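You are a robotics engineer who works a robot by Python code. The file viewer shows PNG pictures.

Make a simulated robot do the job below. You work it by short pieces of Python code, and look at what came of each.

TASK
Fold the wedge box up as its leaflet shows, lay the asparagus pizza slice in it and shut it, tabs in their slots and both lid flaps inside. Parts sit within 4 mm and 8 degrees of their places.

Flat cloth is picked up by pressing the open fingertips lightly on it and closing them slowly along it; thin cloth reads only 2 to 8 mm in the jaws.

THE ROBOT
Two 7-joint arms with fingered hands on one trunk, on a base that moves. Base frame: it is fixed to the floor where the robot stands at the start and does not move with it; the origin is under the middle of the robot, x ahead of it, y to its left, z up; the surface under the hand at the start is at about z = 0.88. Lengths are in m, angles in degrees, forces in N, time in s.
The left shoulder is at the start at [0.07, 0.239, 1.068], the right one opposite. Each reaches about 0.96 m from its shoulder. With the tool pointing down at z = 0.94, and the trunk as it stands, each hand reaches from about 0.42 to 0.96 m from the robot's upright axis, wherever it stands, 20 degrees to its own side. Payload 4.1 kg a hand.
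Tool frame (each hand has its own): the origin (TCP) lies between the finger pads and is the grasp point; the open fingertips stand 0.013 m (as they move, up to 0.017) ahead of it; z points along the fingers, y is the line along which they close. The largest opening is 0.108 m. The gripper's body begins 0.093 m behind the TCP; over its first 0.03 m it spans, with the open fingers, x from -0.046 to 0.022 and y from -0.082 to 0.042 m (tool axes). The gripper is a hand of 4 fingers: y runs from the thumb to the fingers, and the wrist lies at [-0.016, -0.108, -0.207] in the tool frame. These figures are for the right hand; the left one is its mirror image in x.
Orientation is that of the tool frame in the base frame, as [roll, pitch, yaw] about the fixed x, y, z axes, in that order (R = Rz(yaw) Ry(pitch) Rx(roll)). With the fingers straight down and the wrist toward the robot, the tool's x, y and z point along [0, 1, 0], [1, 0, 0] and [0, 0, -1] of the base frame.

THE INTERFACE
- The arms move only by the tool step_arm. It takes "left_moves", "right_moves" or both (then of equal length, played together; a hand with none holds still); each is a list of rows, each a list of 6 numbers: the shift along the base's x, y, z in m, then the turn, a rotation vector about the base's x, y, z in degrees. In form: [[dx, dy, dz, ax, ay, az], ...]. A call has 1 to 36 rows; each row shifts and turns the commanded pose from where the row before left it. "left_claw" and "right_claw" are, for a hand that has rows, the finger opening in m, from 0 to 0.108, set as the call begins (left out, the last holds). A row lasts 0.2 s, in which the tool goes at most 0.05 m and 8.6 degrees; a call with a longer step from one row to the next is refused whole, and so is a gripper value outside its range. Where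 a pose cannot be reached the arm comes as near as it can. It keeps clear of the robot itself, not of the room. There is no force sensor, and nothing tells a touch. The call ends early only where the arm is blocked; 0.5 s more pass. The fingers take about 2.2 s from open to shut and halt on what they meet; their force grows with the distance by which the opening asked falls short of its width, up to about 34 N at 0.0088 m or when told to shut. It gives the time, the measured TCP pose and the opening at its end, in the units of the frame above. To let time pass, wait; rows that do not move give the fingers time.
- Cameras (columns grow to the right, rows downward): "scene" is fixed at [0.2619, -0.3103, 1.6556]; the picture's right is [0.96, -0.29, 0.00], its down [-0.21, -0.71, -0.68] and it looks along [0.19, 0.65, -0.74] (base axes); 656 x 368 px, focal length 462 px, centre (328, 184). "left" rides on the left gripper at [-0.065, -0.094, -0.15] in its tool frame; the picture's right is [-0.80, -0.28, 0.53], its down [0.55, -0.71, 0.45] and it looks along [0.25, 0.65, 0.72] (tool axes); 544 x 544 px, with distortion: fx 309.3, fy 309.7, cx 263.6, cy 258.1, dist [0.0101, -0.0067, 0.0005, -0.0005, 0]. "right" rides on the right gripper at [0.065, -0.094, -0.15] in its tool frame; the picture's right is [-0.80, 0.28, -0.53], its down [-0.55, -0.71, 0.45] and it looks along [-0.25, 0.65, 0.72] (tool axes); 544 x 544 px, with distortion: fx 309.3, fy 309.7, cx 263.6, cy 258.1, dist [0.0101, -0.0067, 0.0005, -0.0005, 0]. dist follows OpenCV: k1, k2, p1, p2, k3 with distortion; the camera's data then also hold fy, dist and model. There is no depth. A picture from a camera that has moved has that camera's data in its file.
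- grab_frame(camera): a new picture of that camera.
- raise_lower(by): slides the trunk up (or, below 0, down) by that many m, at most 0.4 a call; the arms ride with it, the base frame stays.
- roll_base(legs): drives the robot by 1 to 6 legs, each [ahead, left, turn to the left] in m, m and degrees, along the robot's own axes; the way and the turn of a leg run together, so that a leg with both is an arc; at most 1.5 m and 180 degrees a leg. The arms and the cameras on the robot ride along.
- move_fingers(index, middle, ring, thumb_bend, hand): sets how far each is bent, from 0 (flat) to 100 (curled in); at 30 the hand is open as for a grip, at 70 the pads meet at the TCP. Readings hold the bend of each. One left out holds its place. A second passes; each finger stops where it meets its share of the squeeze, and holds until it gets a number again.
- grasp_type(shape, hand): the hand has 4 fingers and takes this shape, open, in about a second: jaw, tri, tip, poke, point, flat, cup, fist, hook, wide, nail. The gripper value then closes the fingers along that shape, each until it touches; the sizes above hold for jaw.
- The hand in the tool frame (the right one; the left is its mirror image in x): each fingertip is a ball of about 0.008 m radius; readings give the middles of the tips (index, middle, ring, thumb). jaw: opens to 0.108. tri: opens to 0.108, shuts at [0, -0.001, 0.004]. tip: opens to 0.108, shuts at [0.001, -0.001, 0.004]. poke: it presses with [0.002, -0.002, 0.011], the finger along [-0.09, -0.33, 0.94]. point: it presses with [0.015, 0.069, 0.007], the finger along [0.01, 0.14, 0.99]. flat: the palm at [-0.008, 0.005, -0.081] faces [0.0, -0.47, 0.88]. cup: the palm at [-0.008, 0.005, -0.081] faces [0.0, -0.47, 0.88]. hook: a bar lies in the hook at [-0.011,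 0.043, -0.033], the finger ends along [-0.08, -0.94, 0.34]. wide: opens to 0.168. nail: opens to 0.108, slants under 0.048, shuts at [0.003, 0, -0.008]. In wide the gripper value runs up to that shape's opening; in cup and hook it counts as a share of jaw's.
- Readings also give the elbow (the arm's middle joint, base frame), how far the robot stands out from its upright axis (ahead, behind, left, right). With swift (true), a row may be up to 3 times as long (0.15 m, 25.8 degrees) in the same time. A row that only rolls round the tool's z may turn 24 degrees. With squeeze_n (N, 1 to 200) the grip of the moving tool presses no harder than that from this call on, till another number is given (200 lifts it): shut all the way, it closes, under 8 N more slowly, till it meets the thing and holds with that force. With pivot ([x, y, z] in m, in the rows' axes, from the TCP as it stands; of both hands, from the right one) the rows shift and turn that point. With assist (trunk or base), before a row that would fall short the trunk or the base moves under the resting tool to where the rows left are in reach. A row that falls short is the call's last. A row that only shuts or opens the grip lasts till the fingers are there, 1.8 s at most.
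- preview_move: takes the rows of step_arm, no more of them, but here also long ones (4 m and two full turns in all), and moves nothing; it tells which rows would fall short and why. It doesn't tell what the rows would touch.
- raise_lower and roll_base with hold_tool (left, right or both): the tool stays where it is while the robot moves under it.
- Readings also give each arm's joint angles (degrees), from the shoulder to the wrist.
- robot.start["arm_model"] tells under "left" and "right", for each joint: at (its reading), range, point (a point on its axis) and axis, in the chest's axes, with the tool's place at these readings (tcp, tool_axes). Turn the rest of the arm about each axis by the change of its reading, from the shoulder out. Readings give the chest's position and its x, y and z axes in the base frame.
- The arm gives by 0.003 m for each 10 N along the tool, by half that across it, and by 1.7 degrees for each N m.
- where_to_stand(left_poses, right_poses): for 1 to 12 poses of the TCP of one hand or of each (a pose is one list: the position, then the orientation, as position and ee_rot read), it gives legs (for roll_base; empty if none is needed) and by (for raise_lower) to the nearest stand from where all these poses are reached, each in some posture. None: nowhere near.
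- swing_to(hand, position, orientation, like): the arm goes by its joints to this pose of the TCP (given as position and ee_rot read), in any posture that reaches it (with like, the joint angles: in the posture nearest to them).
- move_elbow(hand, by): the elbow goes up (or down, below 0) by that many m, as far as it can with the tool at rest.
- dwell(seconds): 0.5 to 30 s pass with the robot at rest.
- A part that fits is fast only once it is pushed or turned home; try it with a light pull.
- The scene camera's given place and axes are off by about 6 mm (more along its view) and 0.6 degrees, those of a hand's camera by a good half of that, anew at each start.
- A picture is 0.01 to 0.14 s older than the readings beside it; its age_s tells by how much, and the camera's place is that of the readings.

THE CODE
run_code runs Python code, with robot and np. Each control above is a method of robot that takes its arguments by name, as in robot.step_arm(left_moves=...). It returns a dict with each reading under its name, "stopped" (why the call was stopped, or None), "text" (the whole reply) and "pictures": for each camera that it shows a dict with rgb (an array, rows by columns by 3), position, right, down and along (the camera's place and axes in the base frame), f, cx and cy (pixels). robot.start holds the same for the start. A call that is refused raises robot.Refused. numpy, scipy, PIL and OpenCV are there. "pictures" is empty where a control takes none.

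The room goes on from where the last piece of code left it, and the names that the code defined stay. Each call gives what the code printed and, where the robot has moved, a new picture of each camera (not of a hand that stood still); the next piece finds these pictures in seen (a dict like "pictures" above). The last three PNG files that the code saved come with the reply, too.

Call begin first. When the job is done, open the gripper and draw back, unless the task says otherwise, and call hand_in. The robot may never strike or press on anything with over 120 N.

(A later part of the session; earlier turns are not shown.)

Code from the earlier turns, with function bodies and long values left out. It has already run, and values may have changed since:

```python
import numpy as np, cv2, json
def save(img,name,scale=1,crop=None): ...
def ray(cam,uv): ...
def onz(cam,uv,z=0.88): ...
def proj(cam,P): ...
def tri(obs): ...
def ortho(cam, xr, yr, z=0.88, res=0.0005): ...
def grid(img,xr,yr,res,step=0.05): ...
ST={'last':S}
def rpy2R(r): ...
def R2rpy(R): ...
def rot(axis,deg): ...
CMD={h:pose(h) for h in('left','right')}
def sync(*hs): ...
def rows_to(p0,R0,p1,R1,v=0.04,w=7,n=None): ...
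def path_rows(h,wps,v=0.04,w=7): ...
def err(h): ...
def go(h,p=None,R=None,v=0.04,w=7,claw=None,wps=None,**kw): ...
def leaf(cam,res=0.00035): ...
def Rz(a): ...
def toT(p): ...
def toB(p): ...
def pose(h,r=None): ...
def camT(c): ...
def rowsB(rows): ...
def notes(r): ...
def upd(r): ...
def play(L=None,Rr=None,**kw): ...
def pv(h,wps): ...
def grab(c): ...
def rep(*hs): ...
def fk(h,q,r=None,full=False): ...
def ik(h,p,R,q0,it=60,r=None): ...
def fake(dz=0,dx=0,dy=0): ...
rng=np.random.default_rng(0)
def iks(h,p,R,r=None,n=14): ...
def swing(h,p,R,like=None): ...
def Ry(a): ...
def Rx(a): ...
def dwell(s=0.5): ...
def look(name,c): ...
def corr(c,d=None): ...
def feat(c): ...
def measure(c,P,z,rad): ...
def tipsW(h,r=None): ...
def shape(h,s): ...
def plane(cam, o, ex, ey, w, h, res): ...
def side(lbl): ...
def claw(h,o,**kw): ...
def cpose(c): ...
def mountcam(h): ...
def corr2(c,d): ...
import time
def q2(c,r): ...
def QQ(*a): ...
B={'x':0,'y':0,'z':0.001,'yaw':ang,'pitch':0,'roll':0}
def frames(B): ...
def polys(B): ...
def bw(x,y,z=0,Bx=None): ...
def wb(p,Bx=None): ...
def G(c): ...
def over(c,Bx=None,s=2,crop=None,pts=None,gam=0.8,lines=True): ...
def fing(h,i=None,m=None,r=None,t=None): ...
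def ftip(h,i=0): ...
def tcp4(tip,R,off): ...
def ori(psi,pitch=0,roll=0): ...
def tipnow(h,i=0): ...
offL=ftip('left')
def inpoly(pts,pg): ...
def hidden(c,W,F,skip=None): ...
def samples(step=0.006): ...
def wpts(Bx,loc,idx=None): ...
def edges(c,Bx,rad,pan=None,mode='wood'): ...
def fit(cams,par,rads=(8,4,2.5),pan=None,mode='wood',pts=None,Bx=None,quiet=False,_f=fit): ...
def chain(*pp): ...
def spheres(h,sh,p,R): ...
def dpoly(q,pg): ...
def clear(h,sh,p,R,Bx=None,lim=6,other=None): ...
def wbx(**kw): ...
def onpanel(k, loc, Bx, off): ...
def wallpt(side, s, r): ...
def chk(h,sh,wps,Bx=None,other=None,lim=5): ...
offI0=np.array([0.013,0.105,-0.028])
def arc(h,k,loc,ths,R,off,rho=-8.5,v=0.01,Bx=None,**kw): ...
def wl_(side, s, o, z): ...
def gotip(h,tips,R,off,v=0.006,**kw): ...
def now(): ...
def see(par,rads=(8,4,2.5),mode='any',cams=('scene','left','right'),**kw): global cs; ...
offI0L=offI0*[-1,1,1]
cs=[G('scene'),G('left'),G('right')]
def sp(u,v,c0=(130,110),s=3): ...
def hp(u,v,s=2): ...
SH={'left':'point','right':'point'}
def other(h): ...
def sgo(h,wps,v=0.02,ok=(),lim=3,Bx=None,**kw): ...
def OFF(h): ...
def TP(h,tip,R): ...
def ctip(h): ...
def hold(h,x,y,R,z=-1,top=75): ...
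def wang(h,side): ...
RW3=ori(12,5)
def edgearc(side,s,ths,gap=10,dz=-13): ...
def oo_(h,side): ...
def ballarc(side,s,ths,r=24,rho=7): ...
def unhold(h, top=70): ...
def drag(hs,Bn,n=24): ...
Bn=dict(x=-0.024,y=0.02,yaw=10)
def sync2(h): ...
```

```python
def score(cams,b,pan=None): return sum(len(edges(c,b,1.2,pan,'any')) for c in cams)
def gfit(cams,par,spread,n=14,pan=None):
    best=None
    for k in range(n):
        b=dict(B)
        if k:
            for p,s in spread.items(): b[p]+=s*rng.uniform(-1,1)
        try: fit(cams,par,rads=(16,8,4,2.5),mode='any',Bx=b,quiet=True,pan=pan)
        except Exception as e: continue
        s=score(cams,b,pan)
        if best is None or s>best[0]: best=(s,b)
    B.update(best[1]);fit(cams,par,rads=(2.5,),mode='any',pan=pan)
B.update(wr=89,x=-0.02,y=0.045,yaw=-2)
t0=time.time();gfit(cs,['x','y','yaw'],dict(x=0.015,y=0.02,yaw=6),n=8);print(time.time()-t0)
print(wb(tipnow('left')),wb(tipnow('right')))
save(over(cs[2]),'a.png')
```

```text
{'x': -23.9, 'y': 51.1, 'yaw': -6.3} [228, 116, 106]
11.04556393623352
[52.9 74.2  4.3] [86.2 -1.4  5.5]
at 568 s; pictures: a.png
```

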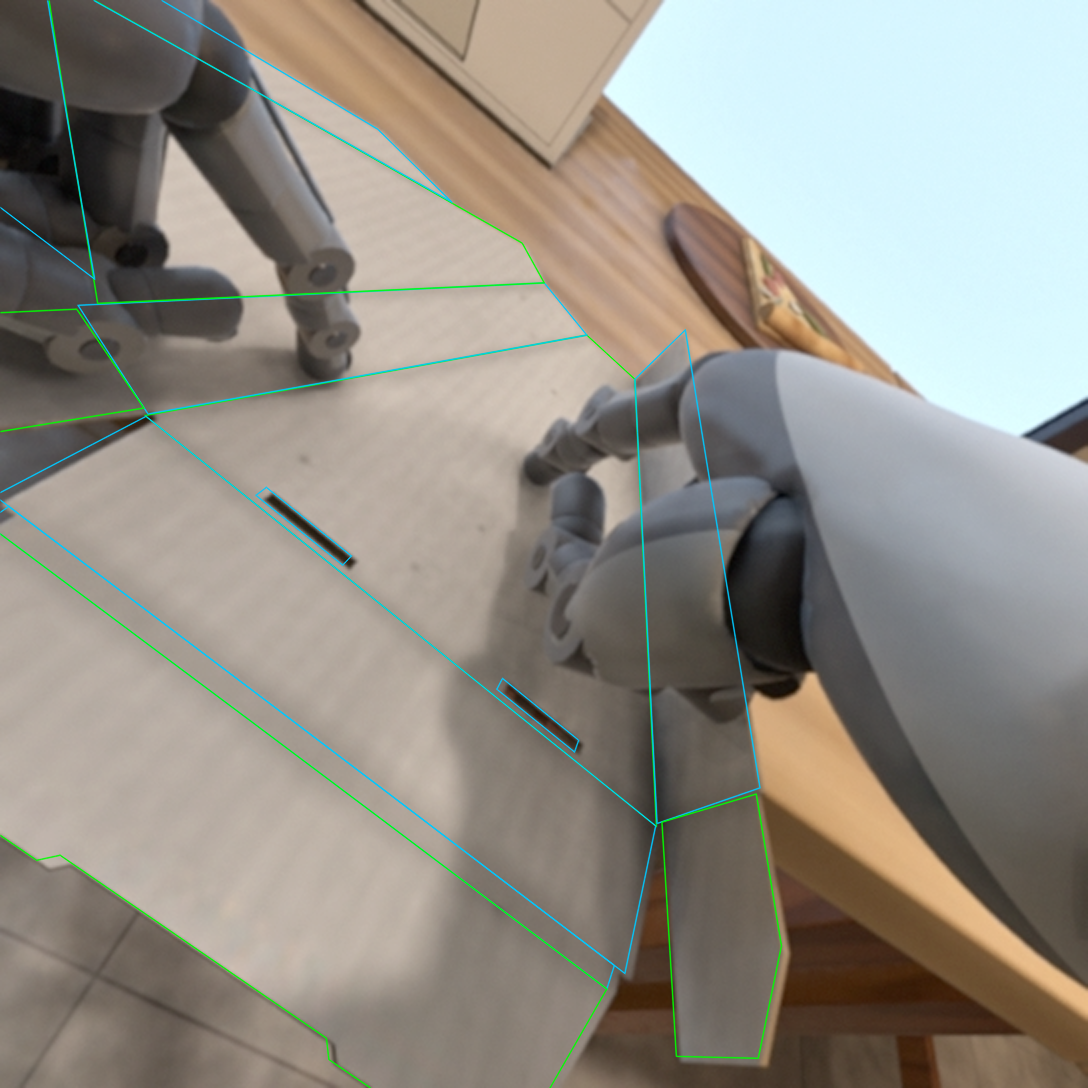

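```python
unhold('left');sync2('left')
go('left',[-0.14,0.27,0.10],ori(-40,-15),v=0.03)
go('right',CMD['right'][0]+[-0.024,0,0],v=0.003);B['x']-=0.022
go('right',CMD['right'][0]+[0,0,-0.005]);print(err('right'))
fing('left',i=0);SH['left']='i0'
see(['x','y','yaw','wr'],rads=(14,8,4,2.5));print(wb(tipnow('right')))
print(np.round(onpanel('wl',wallpt(1,20,26),B,-8)*1000))
def sched(th): return ori(-50,np.interp(th,[0,50,105],[-55,-55,-12]))
for th in(0,30,50,70,90,105,120,140):
    b=wbx(wl=th);tip=onpanel('wl',wallpt(1,20,25),b,-8.5)
    print(th,wb(tip),clear('left','i0',*TP('left',tip,sched(th)),b,other=other('left')),clear('right','point',*pose('right'),b))
```

```text
sync left [ 2.3  3.2 -1. ]
(array([-0.8,  1.8,  7.1]), array([ 0.6, -1.3, -0.3]))
576.5 {'x': -47.6, 'y': 44.9, 'yaw': -4.0, 'wr': 91.6} [226, 160, 128]
[84.5  0.7  6.6]
[-12. 146.  -7.]
0 [ 27.9 102.5  -7.5] ['idx-wl 2', 'idx-el 3', 'idx-lid 2'] ['idx-base -4', 'idx-table -2']
30 [ 28.2 103.4   6.2] ['idx-wl 1', 'idx-lid 6'] ['idx-base -4', 'idx-table -2']
50 [ 27.1 100.2  14.8] ['idx-wl 1'] ['idx-base -4', 'idx-table -2']
70 [25.1 94.4 21.7] ['idx-wl 1'] ['idx-base -4', 'idx-table -2']
90 [22.5 86.8 26.1] ['idx-wl 0'] ['idx-base -4', 'idx-table -2']
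105 [20.3 80.4 27.5] ['idx-wl 0'] ['idx-base -4', 'idx-table -2']
120 [18.1 73.8 27. ] ['idx-wl -0'] ['idx-base -4', 'idx-table -2']
140 [15.3 65.7 23.7] ['idx-wl -0', 'idx-lid 6'] ['idx-base -4', 'idx-lid -10', 'idx-table -2', 'curl-lid -11', 'th-lid 4', 'th-fr -17', 'palm-lid -15', 'palm-fr -17']
at 576 s; pictures: scene, right, left
```

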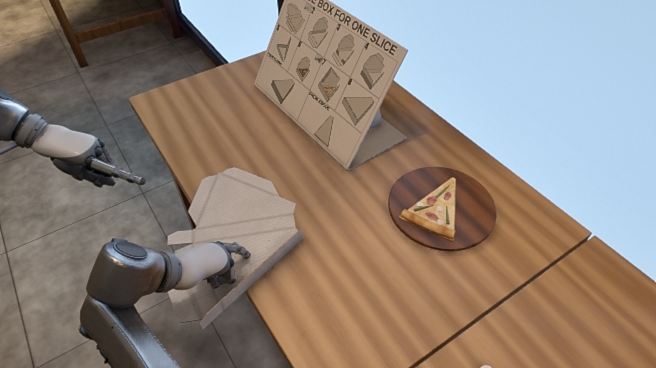

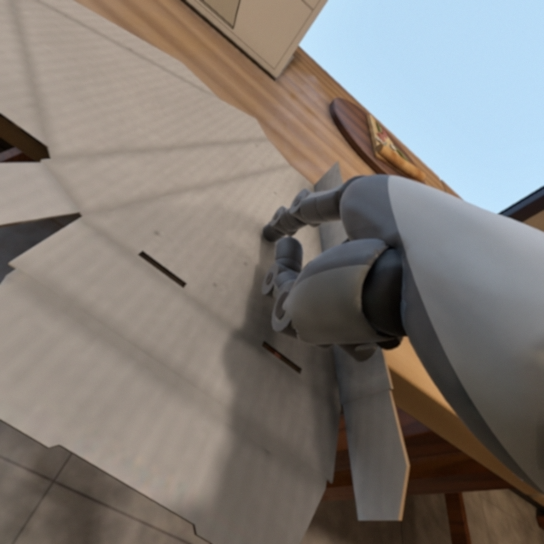

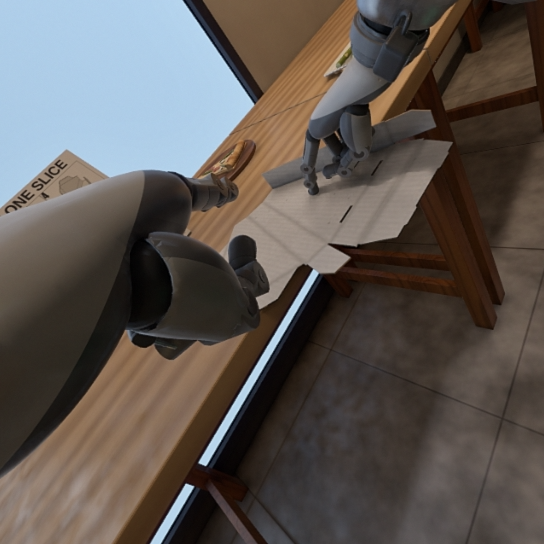

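```python
LP=wallpt(1,18,26)
p0,RWL=TP('left',onpanel('wl',LP,B,-20),sched(0))
wpsL=[([-0.18,0.31,0.06],ori(-46,-32)),(p0+[-0.06,0.06,-0.005],RWL),(p0,RWL)]
print(pv('left',wpsL))
sgo('left',wpsL,v=0.03);print(wb(tipnow('left')),ftip('left'))
see(['x','y','yaw'],cams=('scene','right'))
go('left',wps=arc('left','wl',LP,np.arange(0,49,6),sched,offI0L),v=0.004);print(wb(tipnow('left')),ftip('left'),err('left')[0])
B['wl']=35
see(['x','y','yaw','wl','lid'],rads=(16,8,4,2.5),cams=('scene','right'))
save(over(cs[0],s=3,crop=(130,110,390,368)),'b.png');save(over(cs[1]),'a.png')
```

```text
every row is in reach
[ 25.8 107.2 -18.1] [-0.0122  0.1056 -0.0293]
579.8 {'x': -47.8, 'y': 44.5, 'yaw': -4.0} [235, 122]
[ 28.2 101.    8.1] [-0.0131  0.1006 -0.0222] [0.8 0.6 0.3]
582.5 {'x': -47.4, 'y': 44.3, 'yaw': -4.1, 'wl': 41.5, 'lid': -0.2} [231, 85]
at 583 s; pictures: scene, left, b.png, a.png
```

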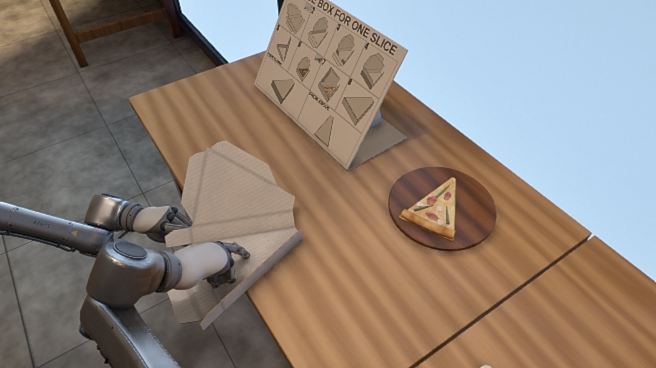

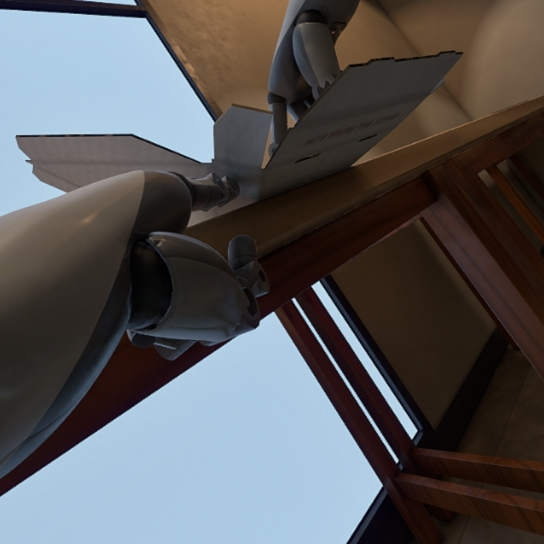

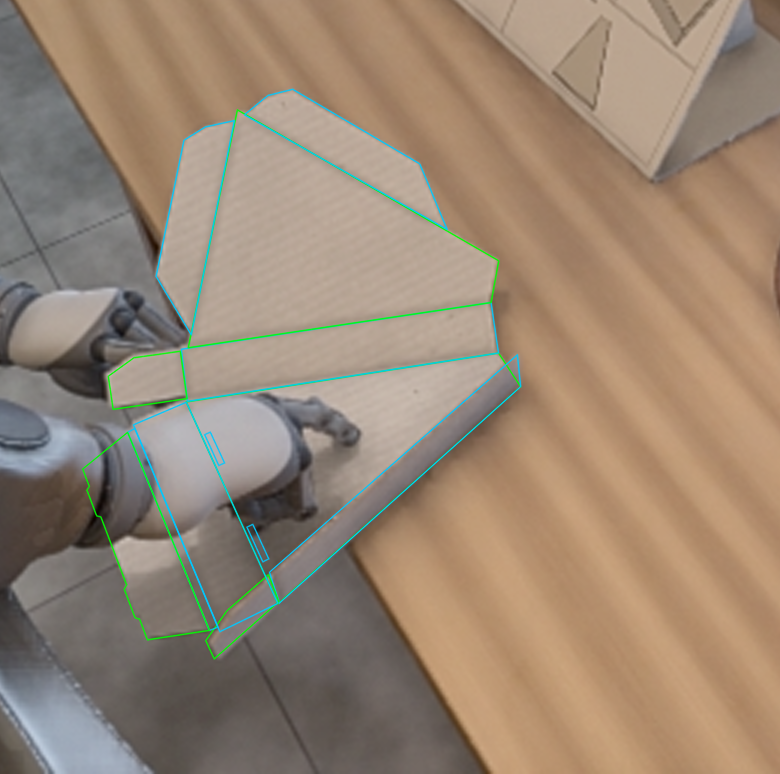

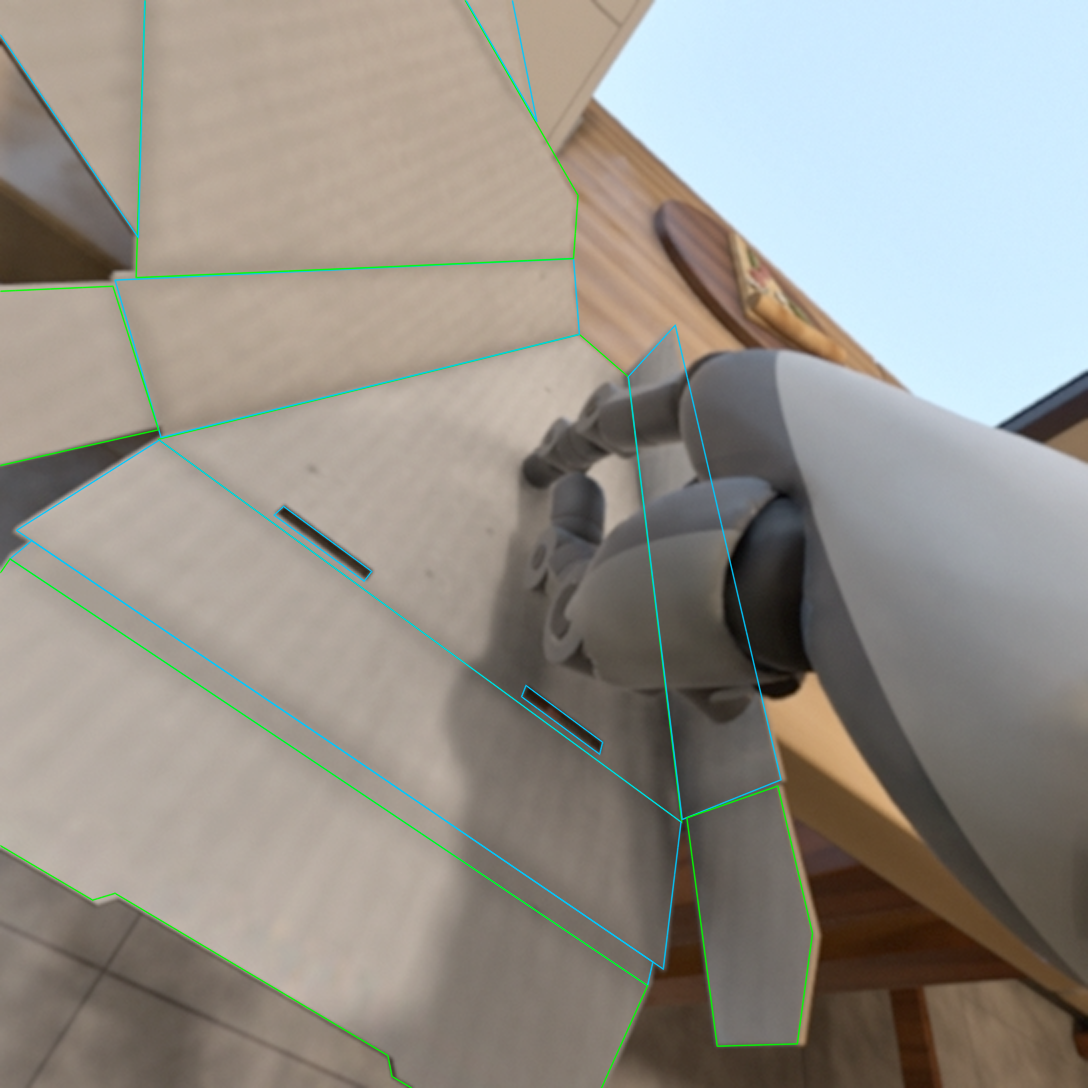

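```python
LP=wallpt(1,18,28)
for ths in(np.arange(54,91,6),np.arange(96,121,6)):
    go('left',wps=arc('left','wl',LP,ths,sched,offI0L),v=0.004,w=4);print(wb(tipnow('left')),ftip('left'),err('left')[0])
    B['wl']=ths[-1]-5
    see(['x','y','yaw','wl','lid'],rads=(16,8,4,2.5))
    if abs(B['yaw']+4.1)>3: break
save(over(cs[0],s=3,crop=(130,110,390,368)),'b.png')
```

```text
[28.6 93.5 29.2] [-0.0044  0.1058 -0.028 ] [ 0.6 -0.2 -0.3]
587.2 {'x': -48.9, 'y': 42.0, 'yaw': -2.3, 'wl': 75.9, 'lid': 2.7} [176, 106, 97]
[15.  69.5 34.3] [-0.0152  0.1087 -0.0314] [-1.5 -0.2  0.4]
591.2 {'x': -49.0, 'y': 41.6, 'yaw': -2.3, 'wl': 116.9, 'lid': 1.5} [191, 99, 151]
at 591 s; pictures: scene, right, left, b.png
```

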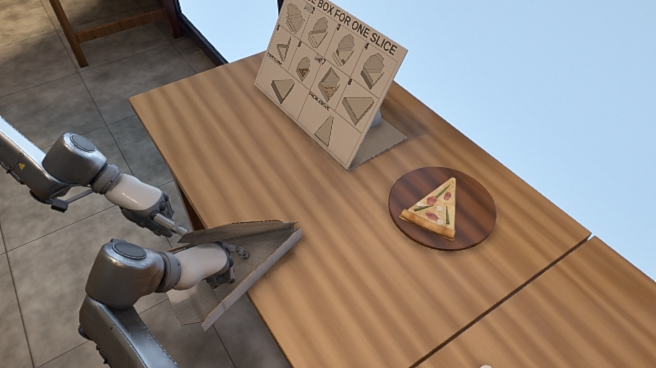

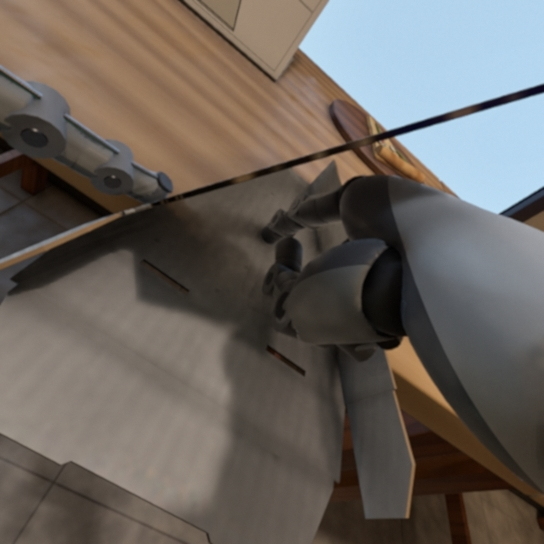

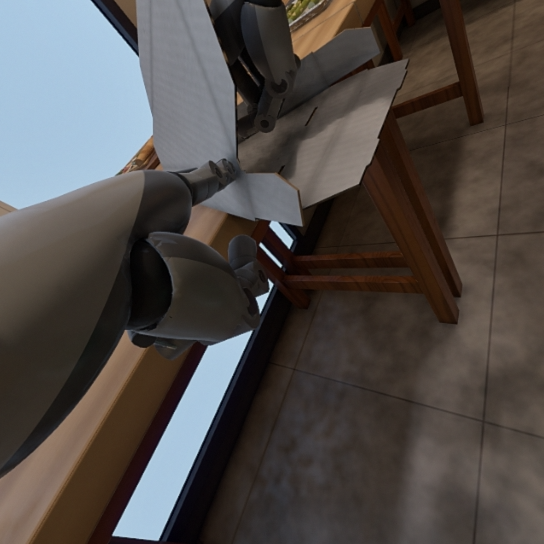

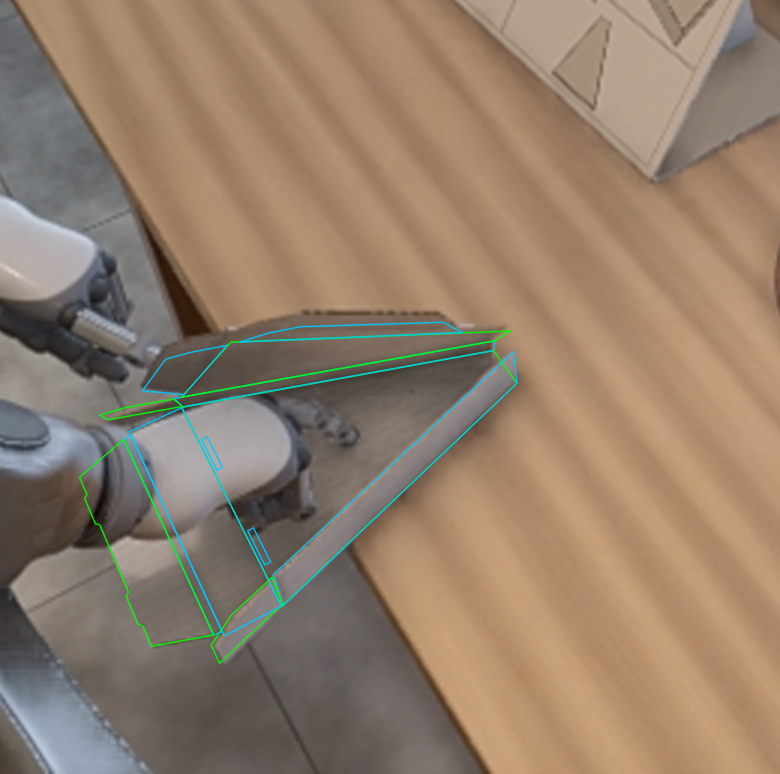

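```python
RL_=CMD['left'][1]
gotip('left',[wl_(1,20,8,27),wl_(1,20,22,24),wl_(1,18,40,22),wl_(1,5,70,25)],RL_,offI0L,v=0.004)
B['wl']=68;B['lid']=0
see(['x','y','yaw','wl','lid'],rads=(20,14,8,4,2.5))
save(over(cs[0],s=3,crop=(130,110,390,368)),'b.png')
```

```text
597.7 {'x': -48.8, 'y': 41.9, 'yaw': -1.5, 'wl': 80.6, 'lid': -1.7} [181, 139, 100]
at 598 s; pictures: scene, right, left, b.png
```

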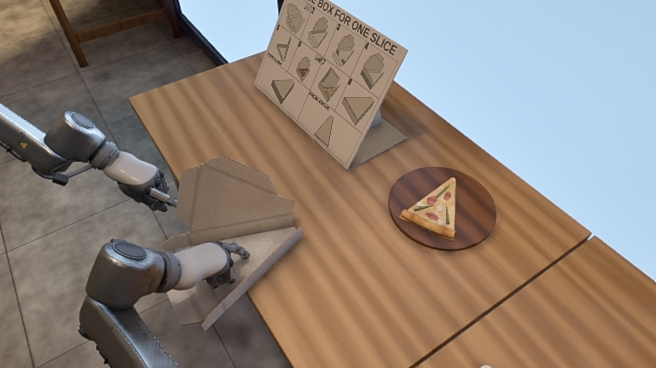

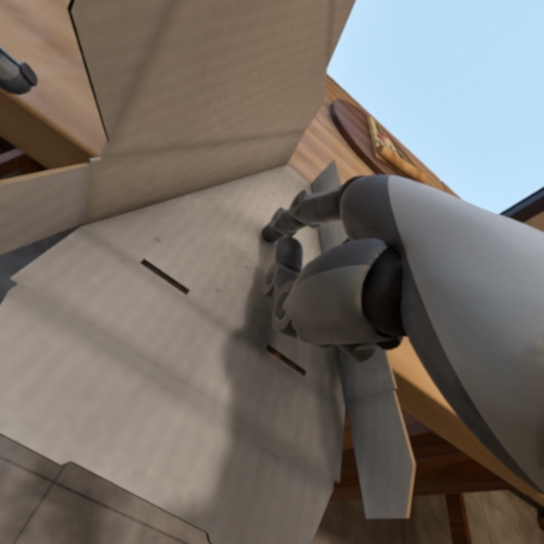

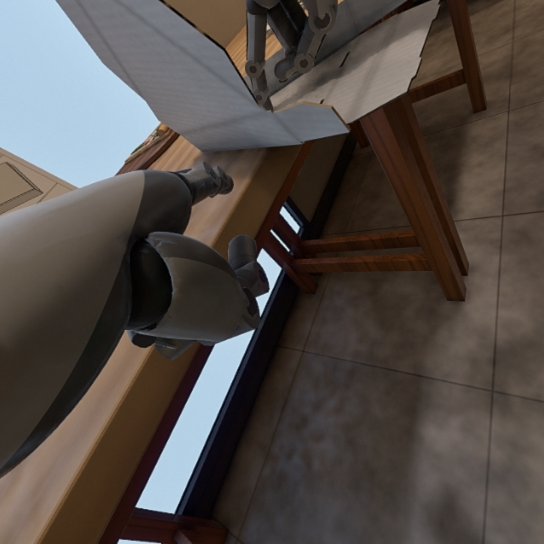

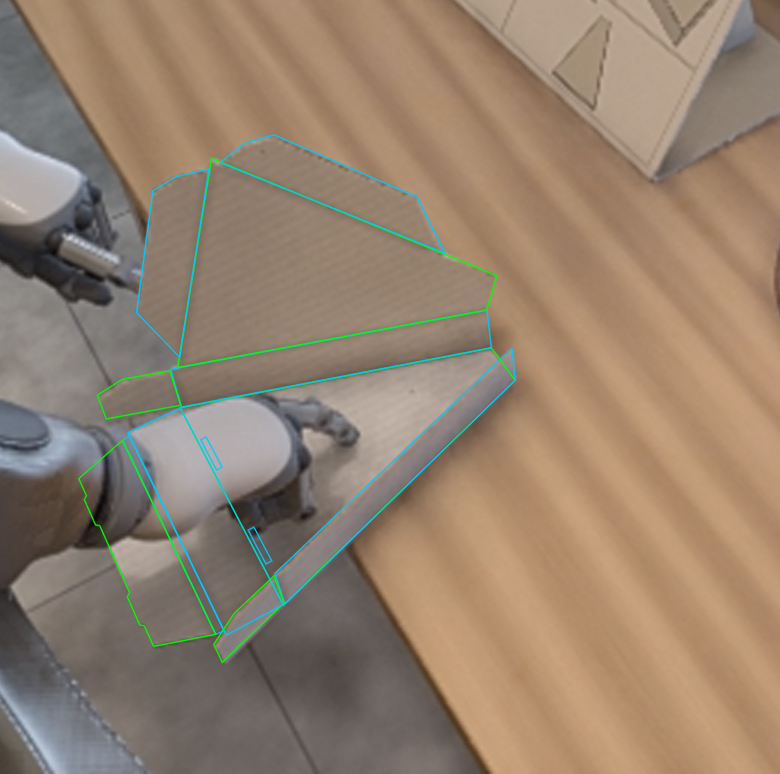

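```python
sgo('left',[TP('left',wl_(1,-20,90,50),RL_)])
go('right',CMD['right'][0]+[0,0,0.0045],v=0.003);print(err('right'))
go('right',CMD['right'][0]+[0.03,-0.01,0],v=0.003);print(err('right'),ftip('right'))
B['x']+=0.025;B['y']-=0.008
see(['x','y','yaw','wl'],rads=(20,14,8,4,2.5));print(wb(tipnow('right')))
```

```text
(array([1.9, 1.9, 3.2]), array([ 0.6, -1. , -0.1]))
(array([-0.4,  1.2,  2.9]), array([ 0.5, -0.8,  0.1])) [0.0147 0.0687 0.    ]
602.3 {'x': -21.2, 'y': 33.5, 'yaw': -1.2, 'wl': 77.9} [216, 156, 89]
[87.3 -2.7  5.1]
at 602 s; pictures: scene, right, left
```

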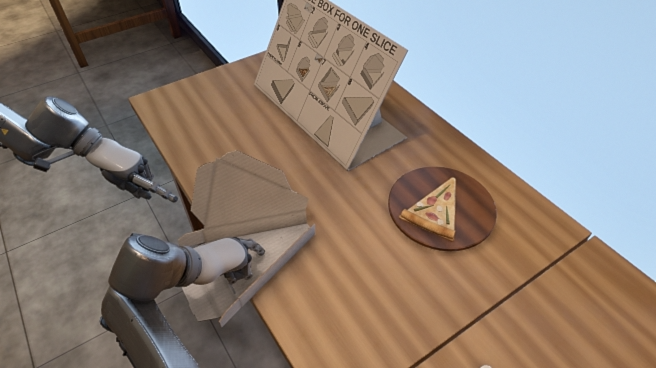

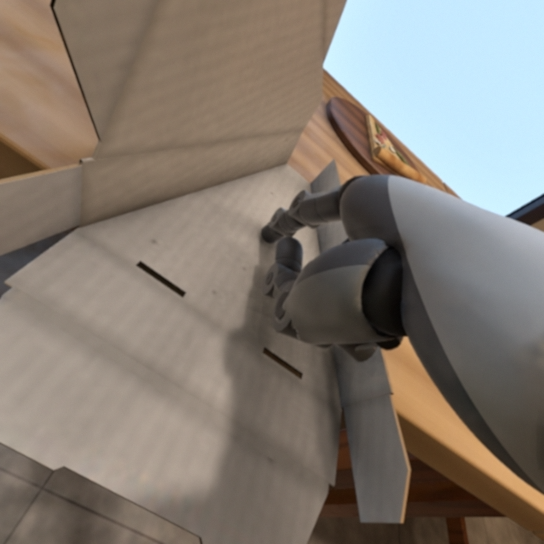

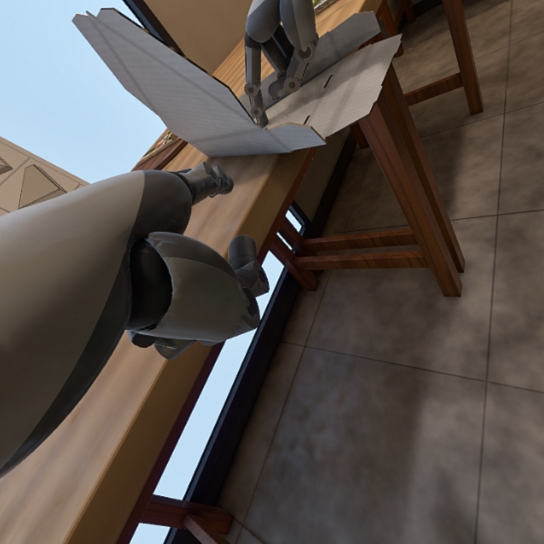

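```python
go('right',CMD['right'][0]+[0.036,-0.022,0],v=0.003);B['x']+=0.034;B['y']-=0.021
unhold('right',top=40)
see(['x','y','yaw','wl','lid'],rads=(14,8,4,2.5))
for xy,psi,pt in(((35,-10),0,-8),((35,-5),-5,-10),((45,0),0,-10)):
    R=ori(psi,pt);print(xy,psi,pt,[clear('right','point',*TP('right',bw(*xy,6),R),wbx(wl=a),lim=10) for a in(128,136)])
for psi,pt in((-45,0),(-35,0),(-50,5)):
  for th in(78,105,135):
    b=wbx(wl=th);tip=onpanel('wl',wallpt(1,45,25),b,-8.5)
    print(psi,pt,th,wb(tip),clear('left','i0',*TP('left',tip,ori(psi,pt)),b,other=('right','point',*TP('right',bw(35,-10,6),ori(0,-8)))))
```

```text
607.9 {'x': 12.0, 'y': 8.5, 'yaw': -1.5, 'wl': 75.8, 'lid': -0.8} [210, 131, 104]
(35, -10) 0 -8 [['idx-base -4', 'idx-table -3'], ['idx-base -4', 'idx-lid 5', 'idx-fr 0', 'idx-table -3', 'palm-fr -5']]
(35, -5) -5 -10 [['idx-base -4', 'idx-table -3', 'palm-fr 9'], ['idx-base -4', 'idx-lid 3', 'idx-fr -4', 'idx-table -3', 'palm-fr -9']]
(45, 0) 0 -10 [['idx-base -4', 'idx-table -3', 'palm-fr 6'], ['idx-base -4', 'idx-lid -4', 'idx-fr -7', 'idx-table -3', 'curl-fr 8', 'palm-lid 6', 'palm-fr -12']]
-45 0 78 [47.8 83.5 23.9] ['idx-wl 1', 'idx-lid 2']
-45 0 105 [44.  72.3 27.5] ['idx-wl 0', 'idx-lid 5']
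-45 0 135 [39.6 59.5 24.8] ['idx-wl -0', 'idx-lid 6']
-35 0 78 [47.8 83.5 23.9] ['idx-wl 0', 'idx-lid 0', 'idx-fr 1']
-35 0 105 [44.  72.3 27.5] ['idx-wl 0', 'idx-lid 4']
-35 0 135 [39.6 59.5 24.8] ['idx-wl -0', 'idx-lid 6']
-50 5 78 [47.8 83.5 23.9] ['idx-wl 1', 'idx-lid 2']
-50 5 105 [44.  72.3 27.5] ['idx-wl 0', 'idx-lid 5']
-50 5 135 [39.6 59.5 24.8] ['idx-wl -0', 'idx-lid 6']
at 608 s; pictures: scene, right
```

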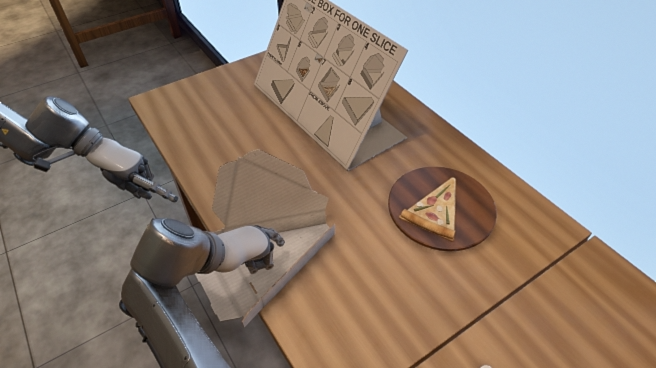

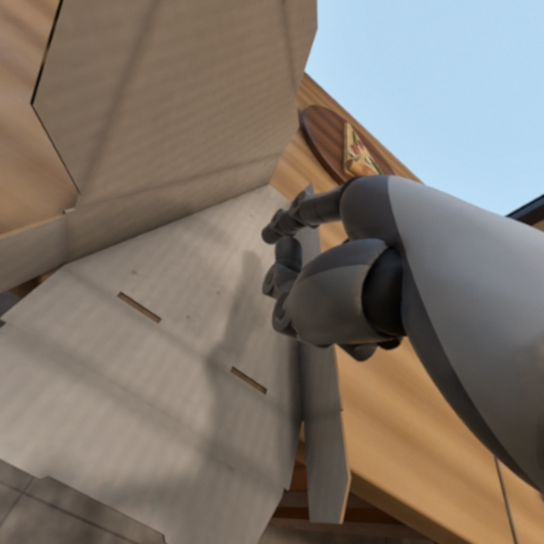

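```python
hold('right',28,-22,ori(0,-8),z=-2,top=45)
see(['x','y','yaw','wl','lid'])
RL_=ori(-48,0)
sgo('left',[TP('left',wl_(1,10,70,45),RL_),TP('left',wl_(1,42,35,22),RL_)])
def pushL(top):
    go('left',wps=arc('left','wl',wallpt(1,42,24),np.linspace(B['wl']-8,top,9),RL_,offI0L),v=0.004)
    print(wb(tipnow('left')),ftip('left'),err('left')[0]);B['wl']=top-3
    see(['x','y','yaw','wl','lid'],rads=(16,8,4,2.5))
def relL():
    top=B['wl']
    go('left',wps=arc('left','wl',wallpt(1,42,24),np.linspace(top,75,8),RL_,offI0L,rho=-9)+[TP('left',wl_(1,40,35,22),RL_)],v=0.004)
    B['wl']=top-38;see(['x','y','yaw','wl','lid'],rads=(20,14,8,4,2.5))
pushL(130);save(over(cs[2]),'a.png')
relL()
```

```text
hold [ 29.2 -21.2   4.6] (array([0.3, 2.4, 4.7]), array([ 0.4, -1.4, -0.4]))
611.3 {'x': 12.5, 'y': 9.4, 'yaw': -1.6, 'wl': 76.5, 'lid': -2.4} [228, 120, 97]
[39.2 65.1 23.2] [-0.0112  0.1023 -0.0244] [ 1.4 -1.9  1.2]
616.5 {'x': 13.7, 'y': 9.3, 'yaw': -1.7, 'wl': 125.5, 'lid': 3.5} [251, 72, 201]
620.0 {'x': 13.3, 'y': 9.3, 'yaw': -1.5, 'wl': 87.9, 'lid': 0.0} [204, 93, 114]
at 620 s; pictures: scene, right, left, a.png
```

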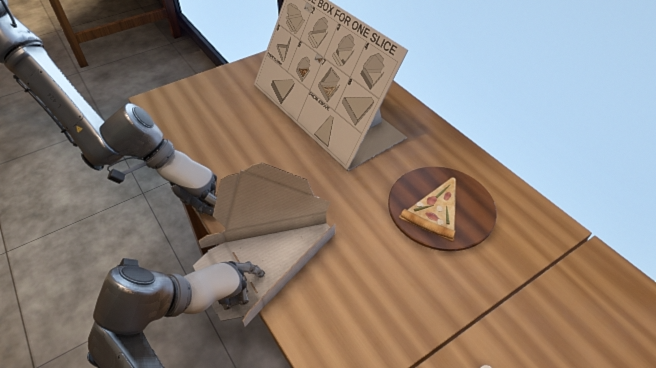

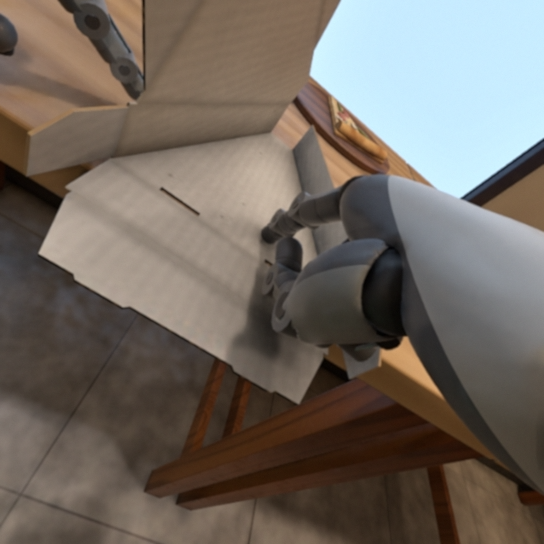

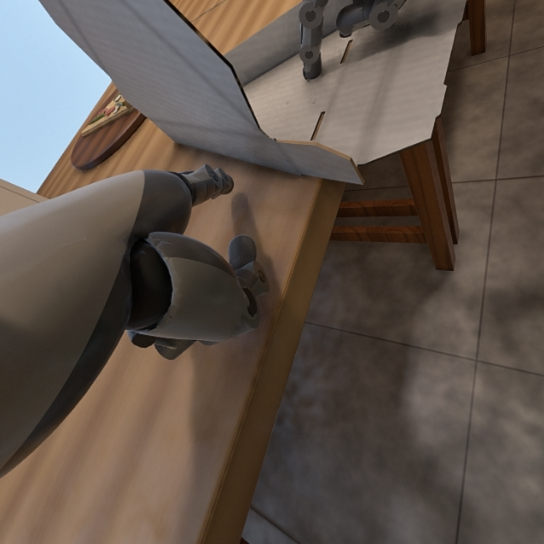

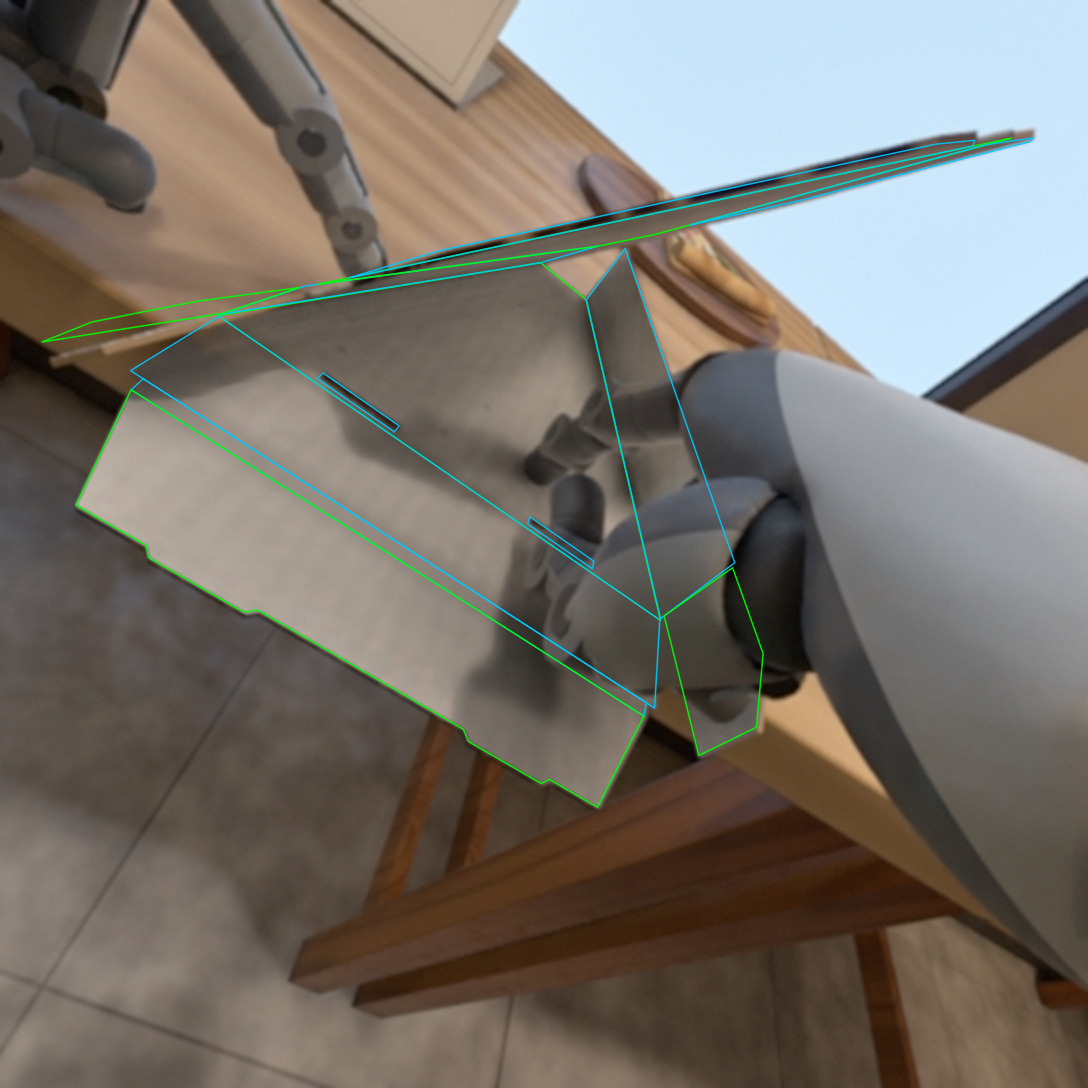

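```python
pushL(135);relL()
sgo('left',[TP('left',wl_(1,10,75,45),RL_)])
dwell(3);see(['x','y','yaw','wl','lid','wr','el','er'])
save(over(cs[2]),'a.png');save(over(cs[1]),'b.png')
```

```text
[41.3 62.9 24.2] [-0.0102  0.105  -0.0278] [ 1.6 -0.7  0.1]
623.3 {'x': 13.1, 'y': 9.2, 'yaw': -1.8, 'wl': 122.2, 'lid': 12.4} [220, 73, 129]
626.8 {'x': 14.0, 'y': 9.6, 'yaw': -1.5, 'wl': 94.7, 'lid': -1.8} [190, 114, 111]
631.1 {'x': 13.4, 'y': 9.5, 'yaw': -1.5, 'wl': 95.1, 'lid': -2.2, 'wr': 90.9, 'el': 5.4, 'er': 0.1} [195, 138, 126]
at 631 s; pictures: scene, right, left, a.png, b.png
```

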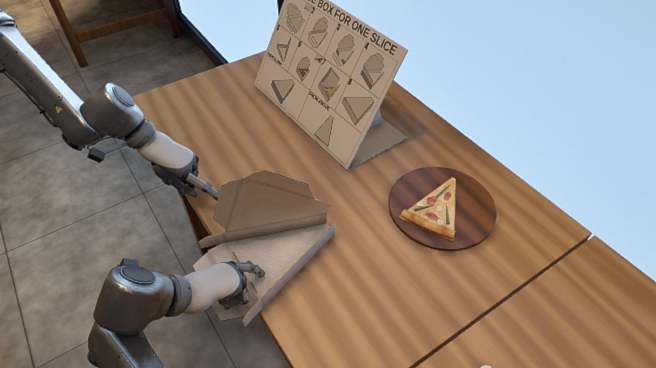

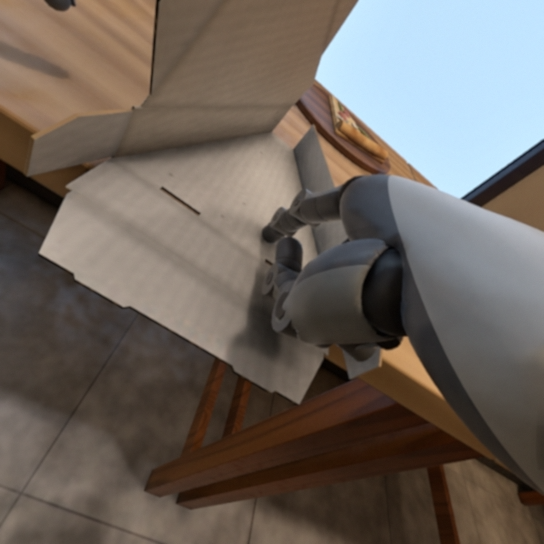

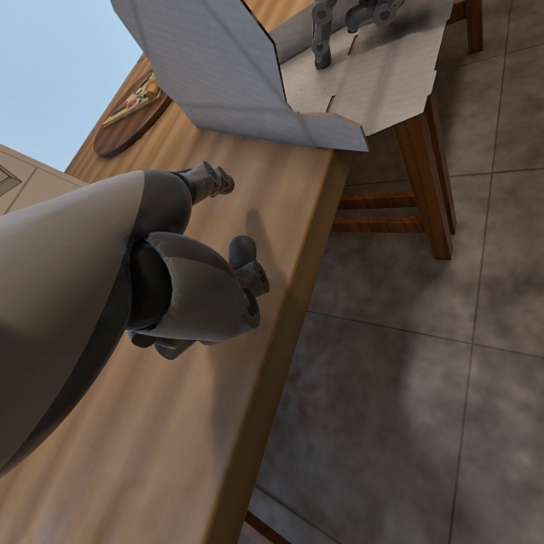

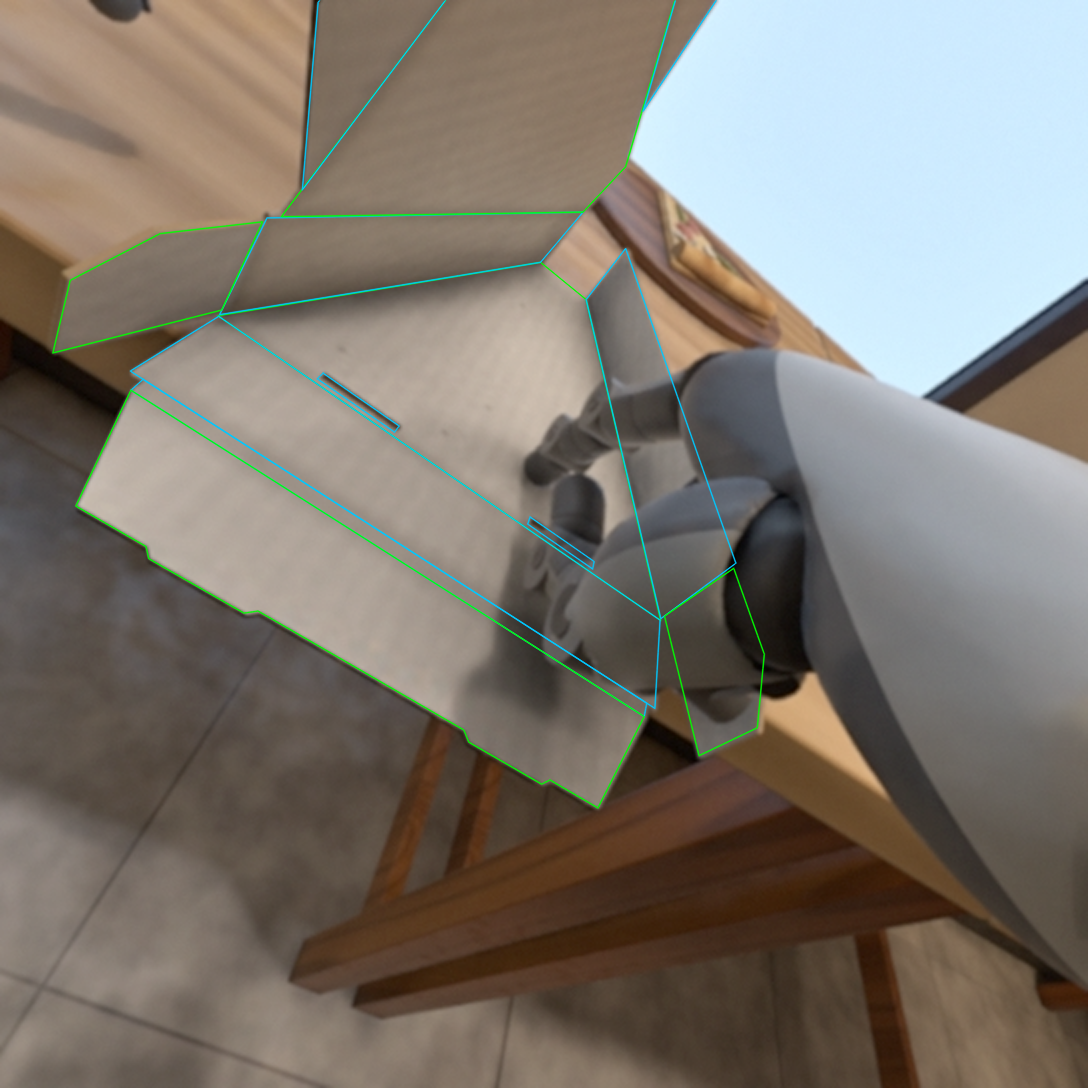

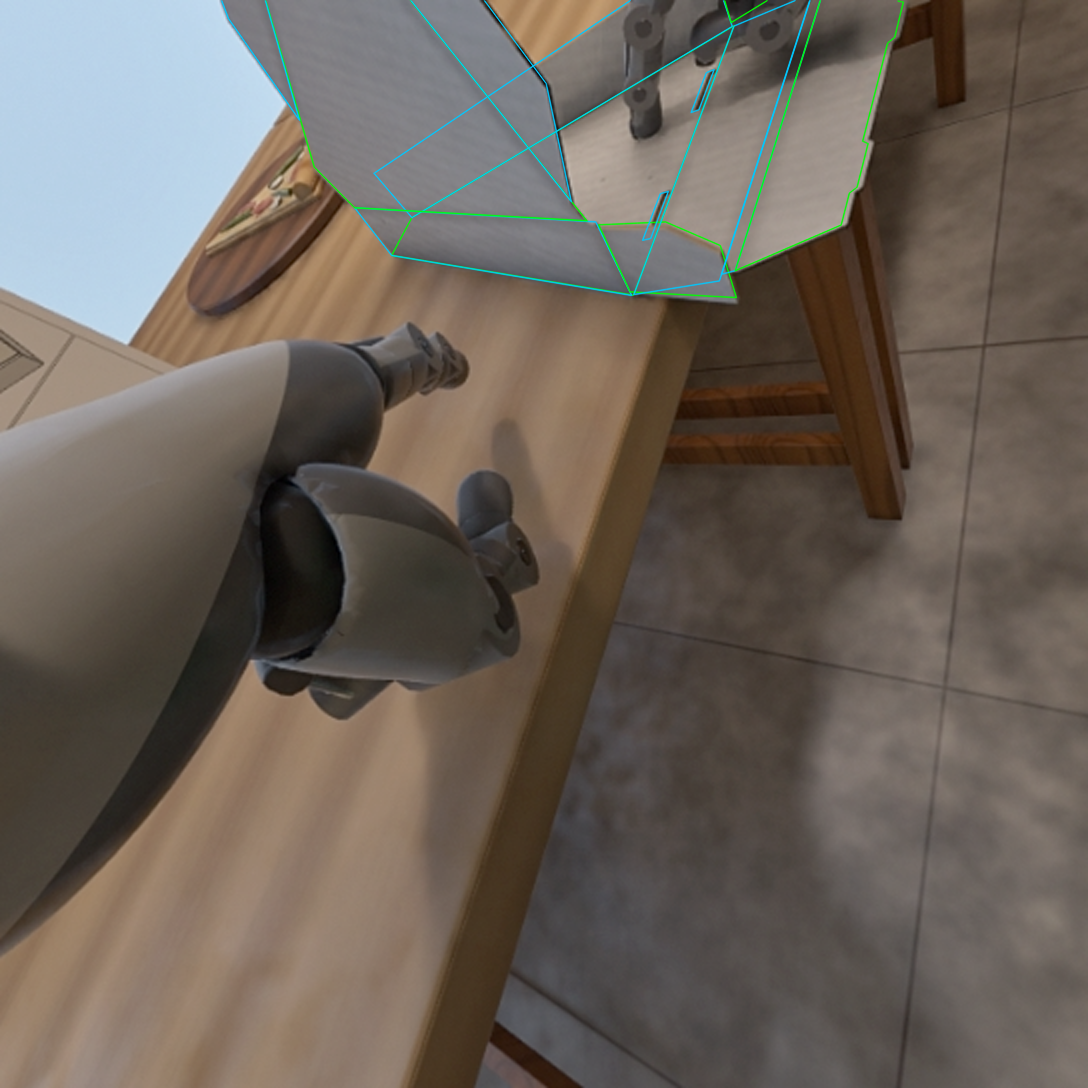

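```python
B.update(el=3,er=0)
def earpt(side,th,a=33,z=17,rho=9,Bx=None):
    k='el' if side>0 else 'er';b=dict(Bx or B);b[k]=th;b['wl']=b['wr']=90
    return onpanel(k,wallpt(side,-a,z-1),b,-rho),b
for xy,psi in(((60,12),-5),((70,12),-10),((80,8),-12),((60,15),0)):
    R=ori(psi,-4);oth=('left','point',*TP('right',bw(*xy,6),R));oth=('left','point',tcp4(bw(*xy,6),R,offL),R)
    print(xy,psi,clear(*oth,lim=10))
    for ps in(25,40):
        w={}
        for th in range(0,161,16):
            t,b=earpt(-1,th);b['wl']=95
            for s in clear('right','point',*TP('right',t,ori(ps,3)),b,other=oth):
                k,v=s.split();w[k]=min(w.get(k,99),float(v))
        print('    ',ps,w)
```

```text
(60, 12) -5 ['idx-base -4', 'idx-table -3', 'curl-lid 9', 'curl-fr 5', 'palm-lid -2', 'palm-fr -6']
     25 {'idx-er': -5.0, 'cam-other.cam': 18.0}
     40 {'idx-er': -5.0, 'th-wr': 5.0, 'th-er': 6.0}
(70, 12) -10 ['idx-base -4', 'idx-table -3', 'curl-wl 3', 'curl-el 8', 'curl-lid -4', 'curl-fr -4', 'palm-lid -14', 'palm-fr -14']
     25 {'idx-er': -5.0}
     40 {'idx-er': -5.0, 'th-wr': 5.0, 'th-er': 6.0}
(80, 8) -12 ['idx-base -4', 'idx-table -3', 'curl-wl 1', 'curl-el 8', 'curl-lid -5', 'curl-fr 2', 'palm-lid -16', 'palm-fr -15']
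     25 {'idx-er': -5.0}
     40 {'idx-er': -5.0, 'th-wr': 5.0, 'th-er': 6.0}
(60, 15) 0 ['idx-base -4', 'idx-table -3', 'curl-fr 9', 'palm-lid 2', 'palm-fr -3']
     25 {'idx-er': -5.0, 'cam-other.cam': 10.0}
     40 {'idx-er': -5.0, 'th-wr': 5.0, 'th-er': 6.0}
at 631 s; pictures: none, as the robot has not moved
```

```python
def worst(lst):
    w={}
    for l in lst:
        for s in l:
            k,v=s.split();w[k]=min(w.get(k,99),float(v))
    return w
for xy,psi,pt in(((105,0),75,28),((100,2),65,28),((110,5),80,25)):
    R=ori(psi,pt);oth=('right','i0',tcp4(bw(*xy,6),R,offI0),R)
    q,e=ik('right',oth[2],R,ST['last']['right_joint angles'])
    print(xy,psi,clear(*oth,lim=12),np.round(q),round(e,4),fk('right',q,full=True)[2][3])
for side in(-1,1):
  for ps,ro in((-20,0),(-5,0),(10,0),(5,10)):
    L=[]
    for th in range(0,161,16):
        t,b=earpt(side,th,z=19);b['wl']=93;R=ori(ps,3,ro);L.append(clear('left','point',tcp4(t,R,offL),R,b,other=oth))
    print(side,ps,ro,worst(L))
```

```text
(105, 0) 75 ['idx-base -4', 'idx-table -2', 'th-wr -2'] [ 70.  32. -90.  86.  77. -59.  -4.] 0.0 [-0.0684 -0.3569  0.3971]
(100, 2) 65 ['idx-base -4', 'idx-table -2', 'th-wr -1'] [ 68.  34. -89.  92.  72. -60.  11.] 0.0 [-0.0743 -0.3689  0.3896]
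(110, 5) 80 ['idx-base -4', 'idx-table -2', 'th-wr -3'] [ 70.  32. -90.  83.  81. -55. -13.] 0.0 [-0.067  -0.3528  0.3978]
-1 -20 0 {'idx-er': -5.0}
-1 -5 0 {'idx-er': -5.0}
-1 10 0 {'idx-er': -5.0}
-1 5 10 {'idx-er': -4.0}
1 -20 0 {'idx-el': -5.0, 'curl-fr': -2.0, 'palm-fr': -1.0, 'idx-lid': 2.0, 'idx-fr': -0.0}
1 -5 0 {'idx-el': -6.0, 'idx-wl': 6.0, 'idx-lid': 4.0, 'idx-fr': 5.0, 'curl-fr': -1.0, 'palm-fr': 2.0}
1 10 0 {'idx-el': -6.0, 'idx-wl': 5.0, 'idx-lid': 5.0}
1 5 10 {'idx-el': -5.0}
at 631 s; pictures: none, as the robot has not moved
```

```python
unhold('right',top=45)
sgo('right',[TP('right',bw(20,-45,85),ori(15,0))])
fing('right',i=0);SH['right']='i0';sync2('right')
see(['x','y','yaw'])
RHR=ori(70,36)
print(clear('right','i0',*TP('right',bw(105,3,6),RHR),lim=12),pv('right',[TP('right',bw(70,-60,90),ori(45,20)),TP('right',bw(105,0,75),RHR),TP('right',bw(105,3,6),RHR)]))
sgo('right',[TP('right',bw(70,-60,90),ori(45,20))])
hold('right',105,0,RHR,z=1,top=70);rep('right')
shape('left','point');SH['left']='point';sync2('left')
see(['x','y','yaw','wl','lid','wr','el','er'])
```

```text
sync right [-0.7  1.7 -1.3]
636.2 {'x': 3.7, 'y': 11.0, 'yaw': -2.0} [195, 159, 144]
['idx-base -4', 'idx-table -2', 'th-wr 6'] every row is in reach
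hold [104.7  -3.3   5.8] (array([ 0.5, -2.5,  3.2]), array([ 1.2, -0.1,  0.1]))
right [ 86.6 -95.   43.3] [-145.2   -0.3  160.1] open 0.0548 err [ 0.5 -2.5  3.2] [ 1.2 -0.1  0.1] q [76.3, 30.5, -96.3, 88.7, 80.7, -61.4, 5.9]
sync left [ 2.6 -1.7 -0.2]
642.5 {'x': 5.1, 'y': 23.4, 'yaw': -4.3, 'wl': 91.3, 'lid': 2.3, 'wr': 87.9, 'el': 24.4, 'er': -15.8} [134, 157, 87]
at 643 s; pictures: scene, right, left
```

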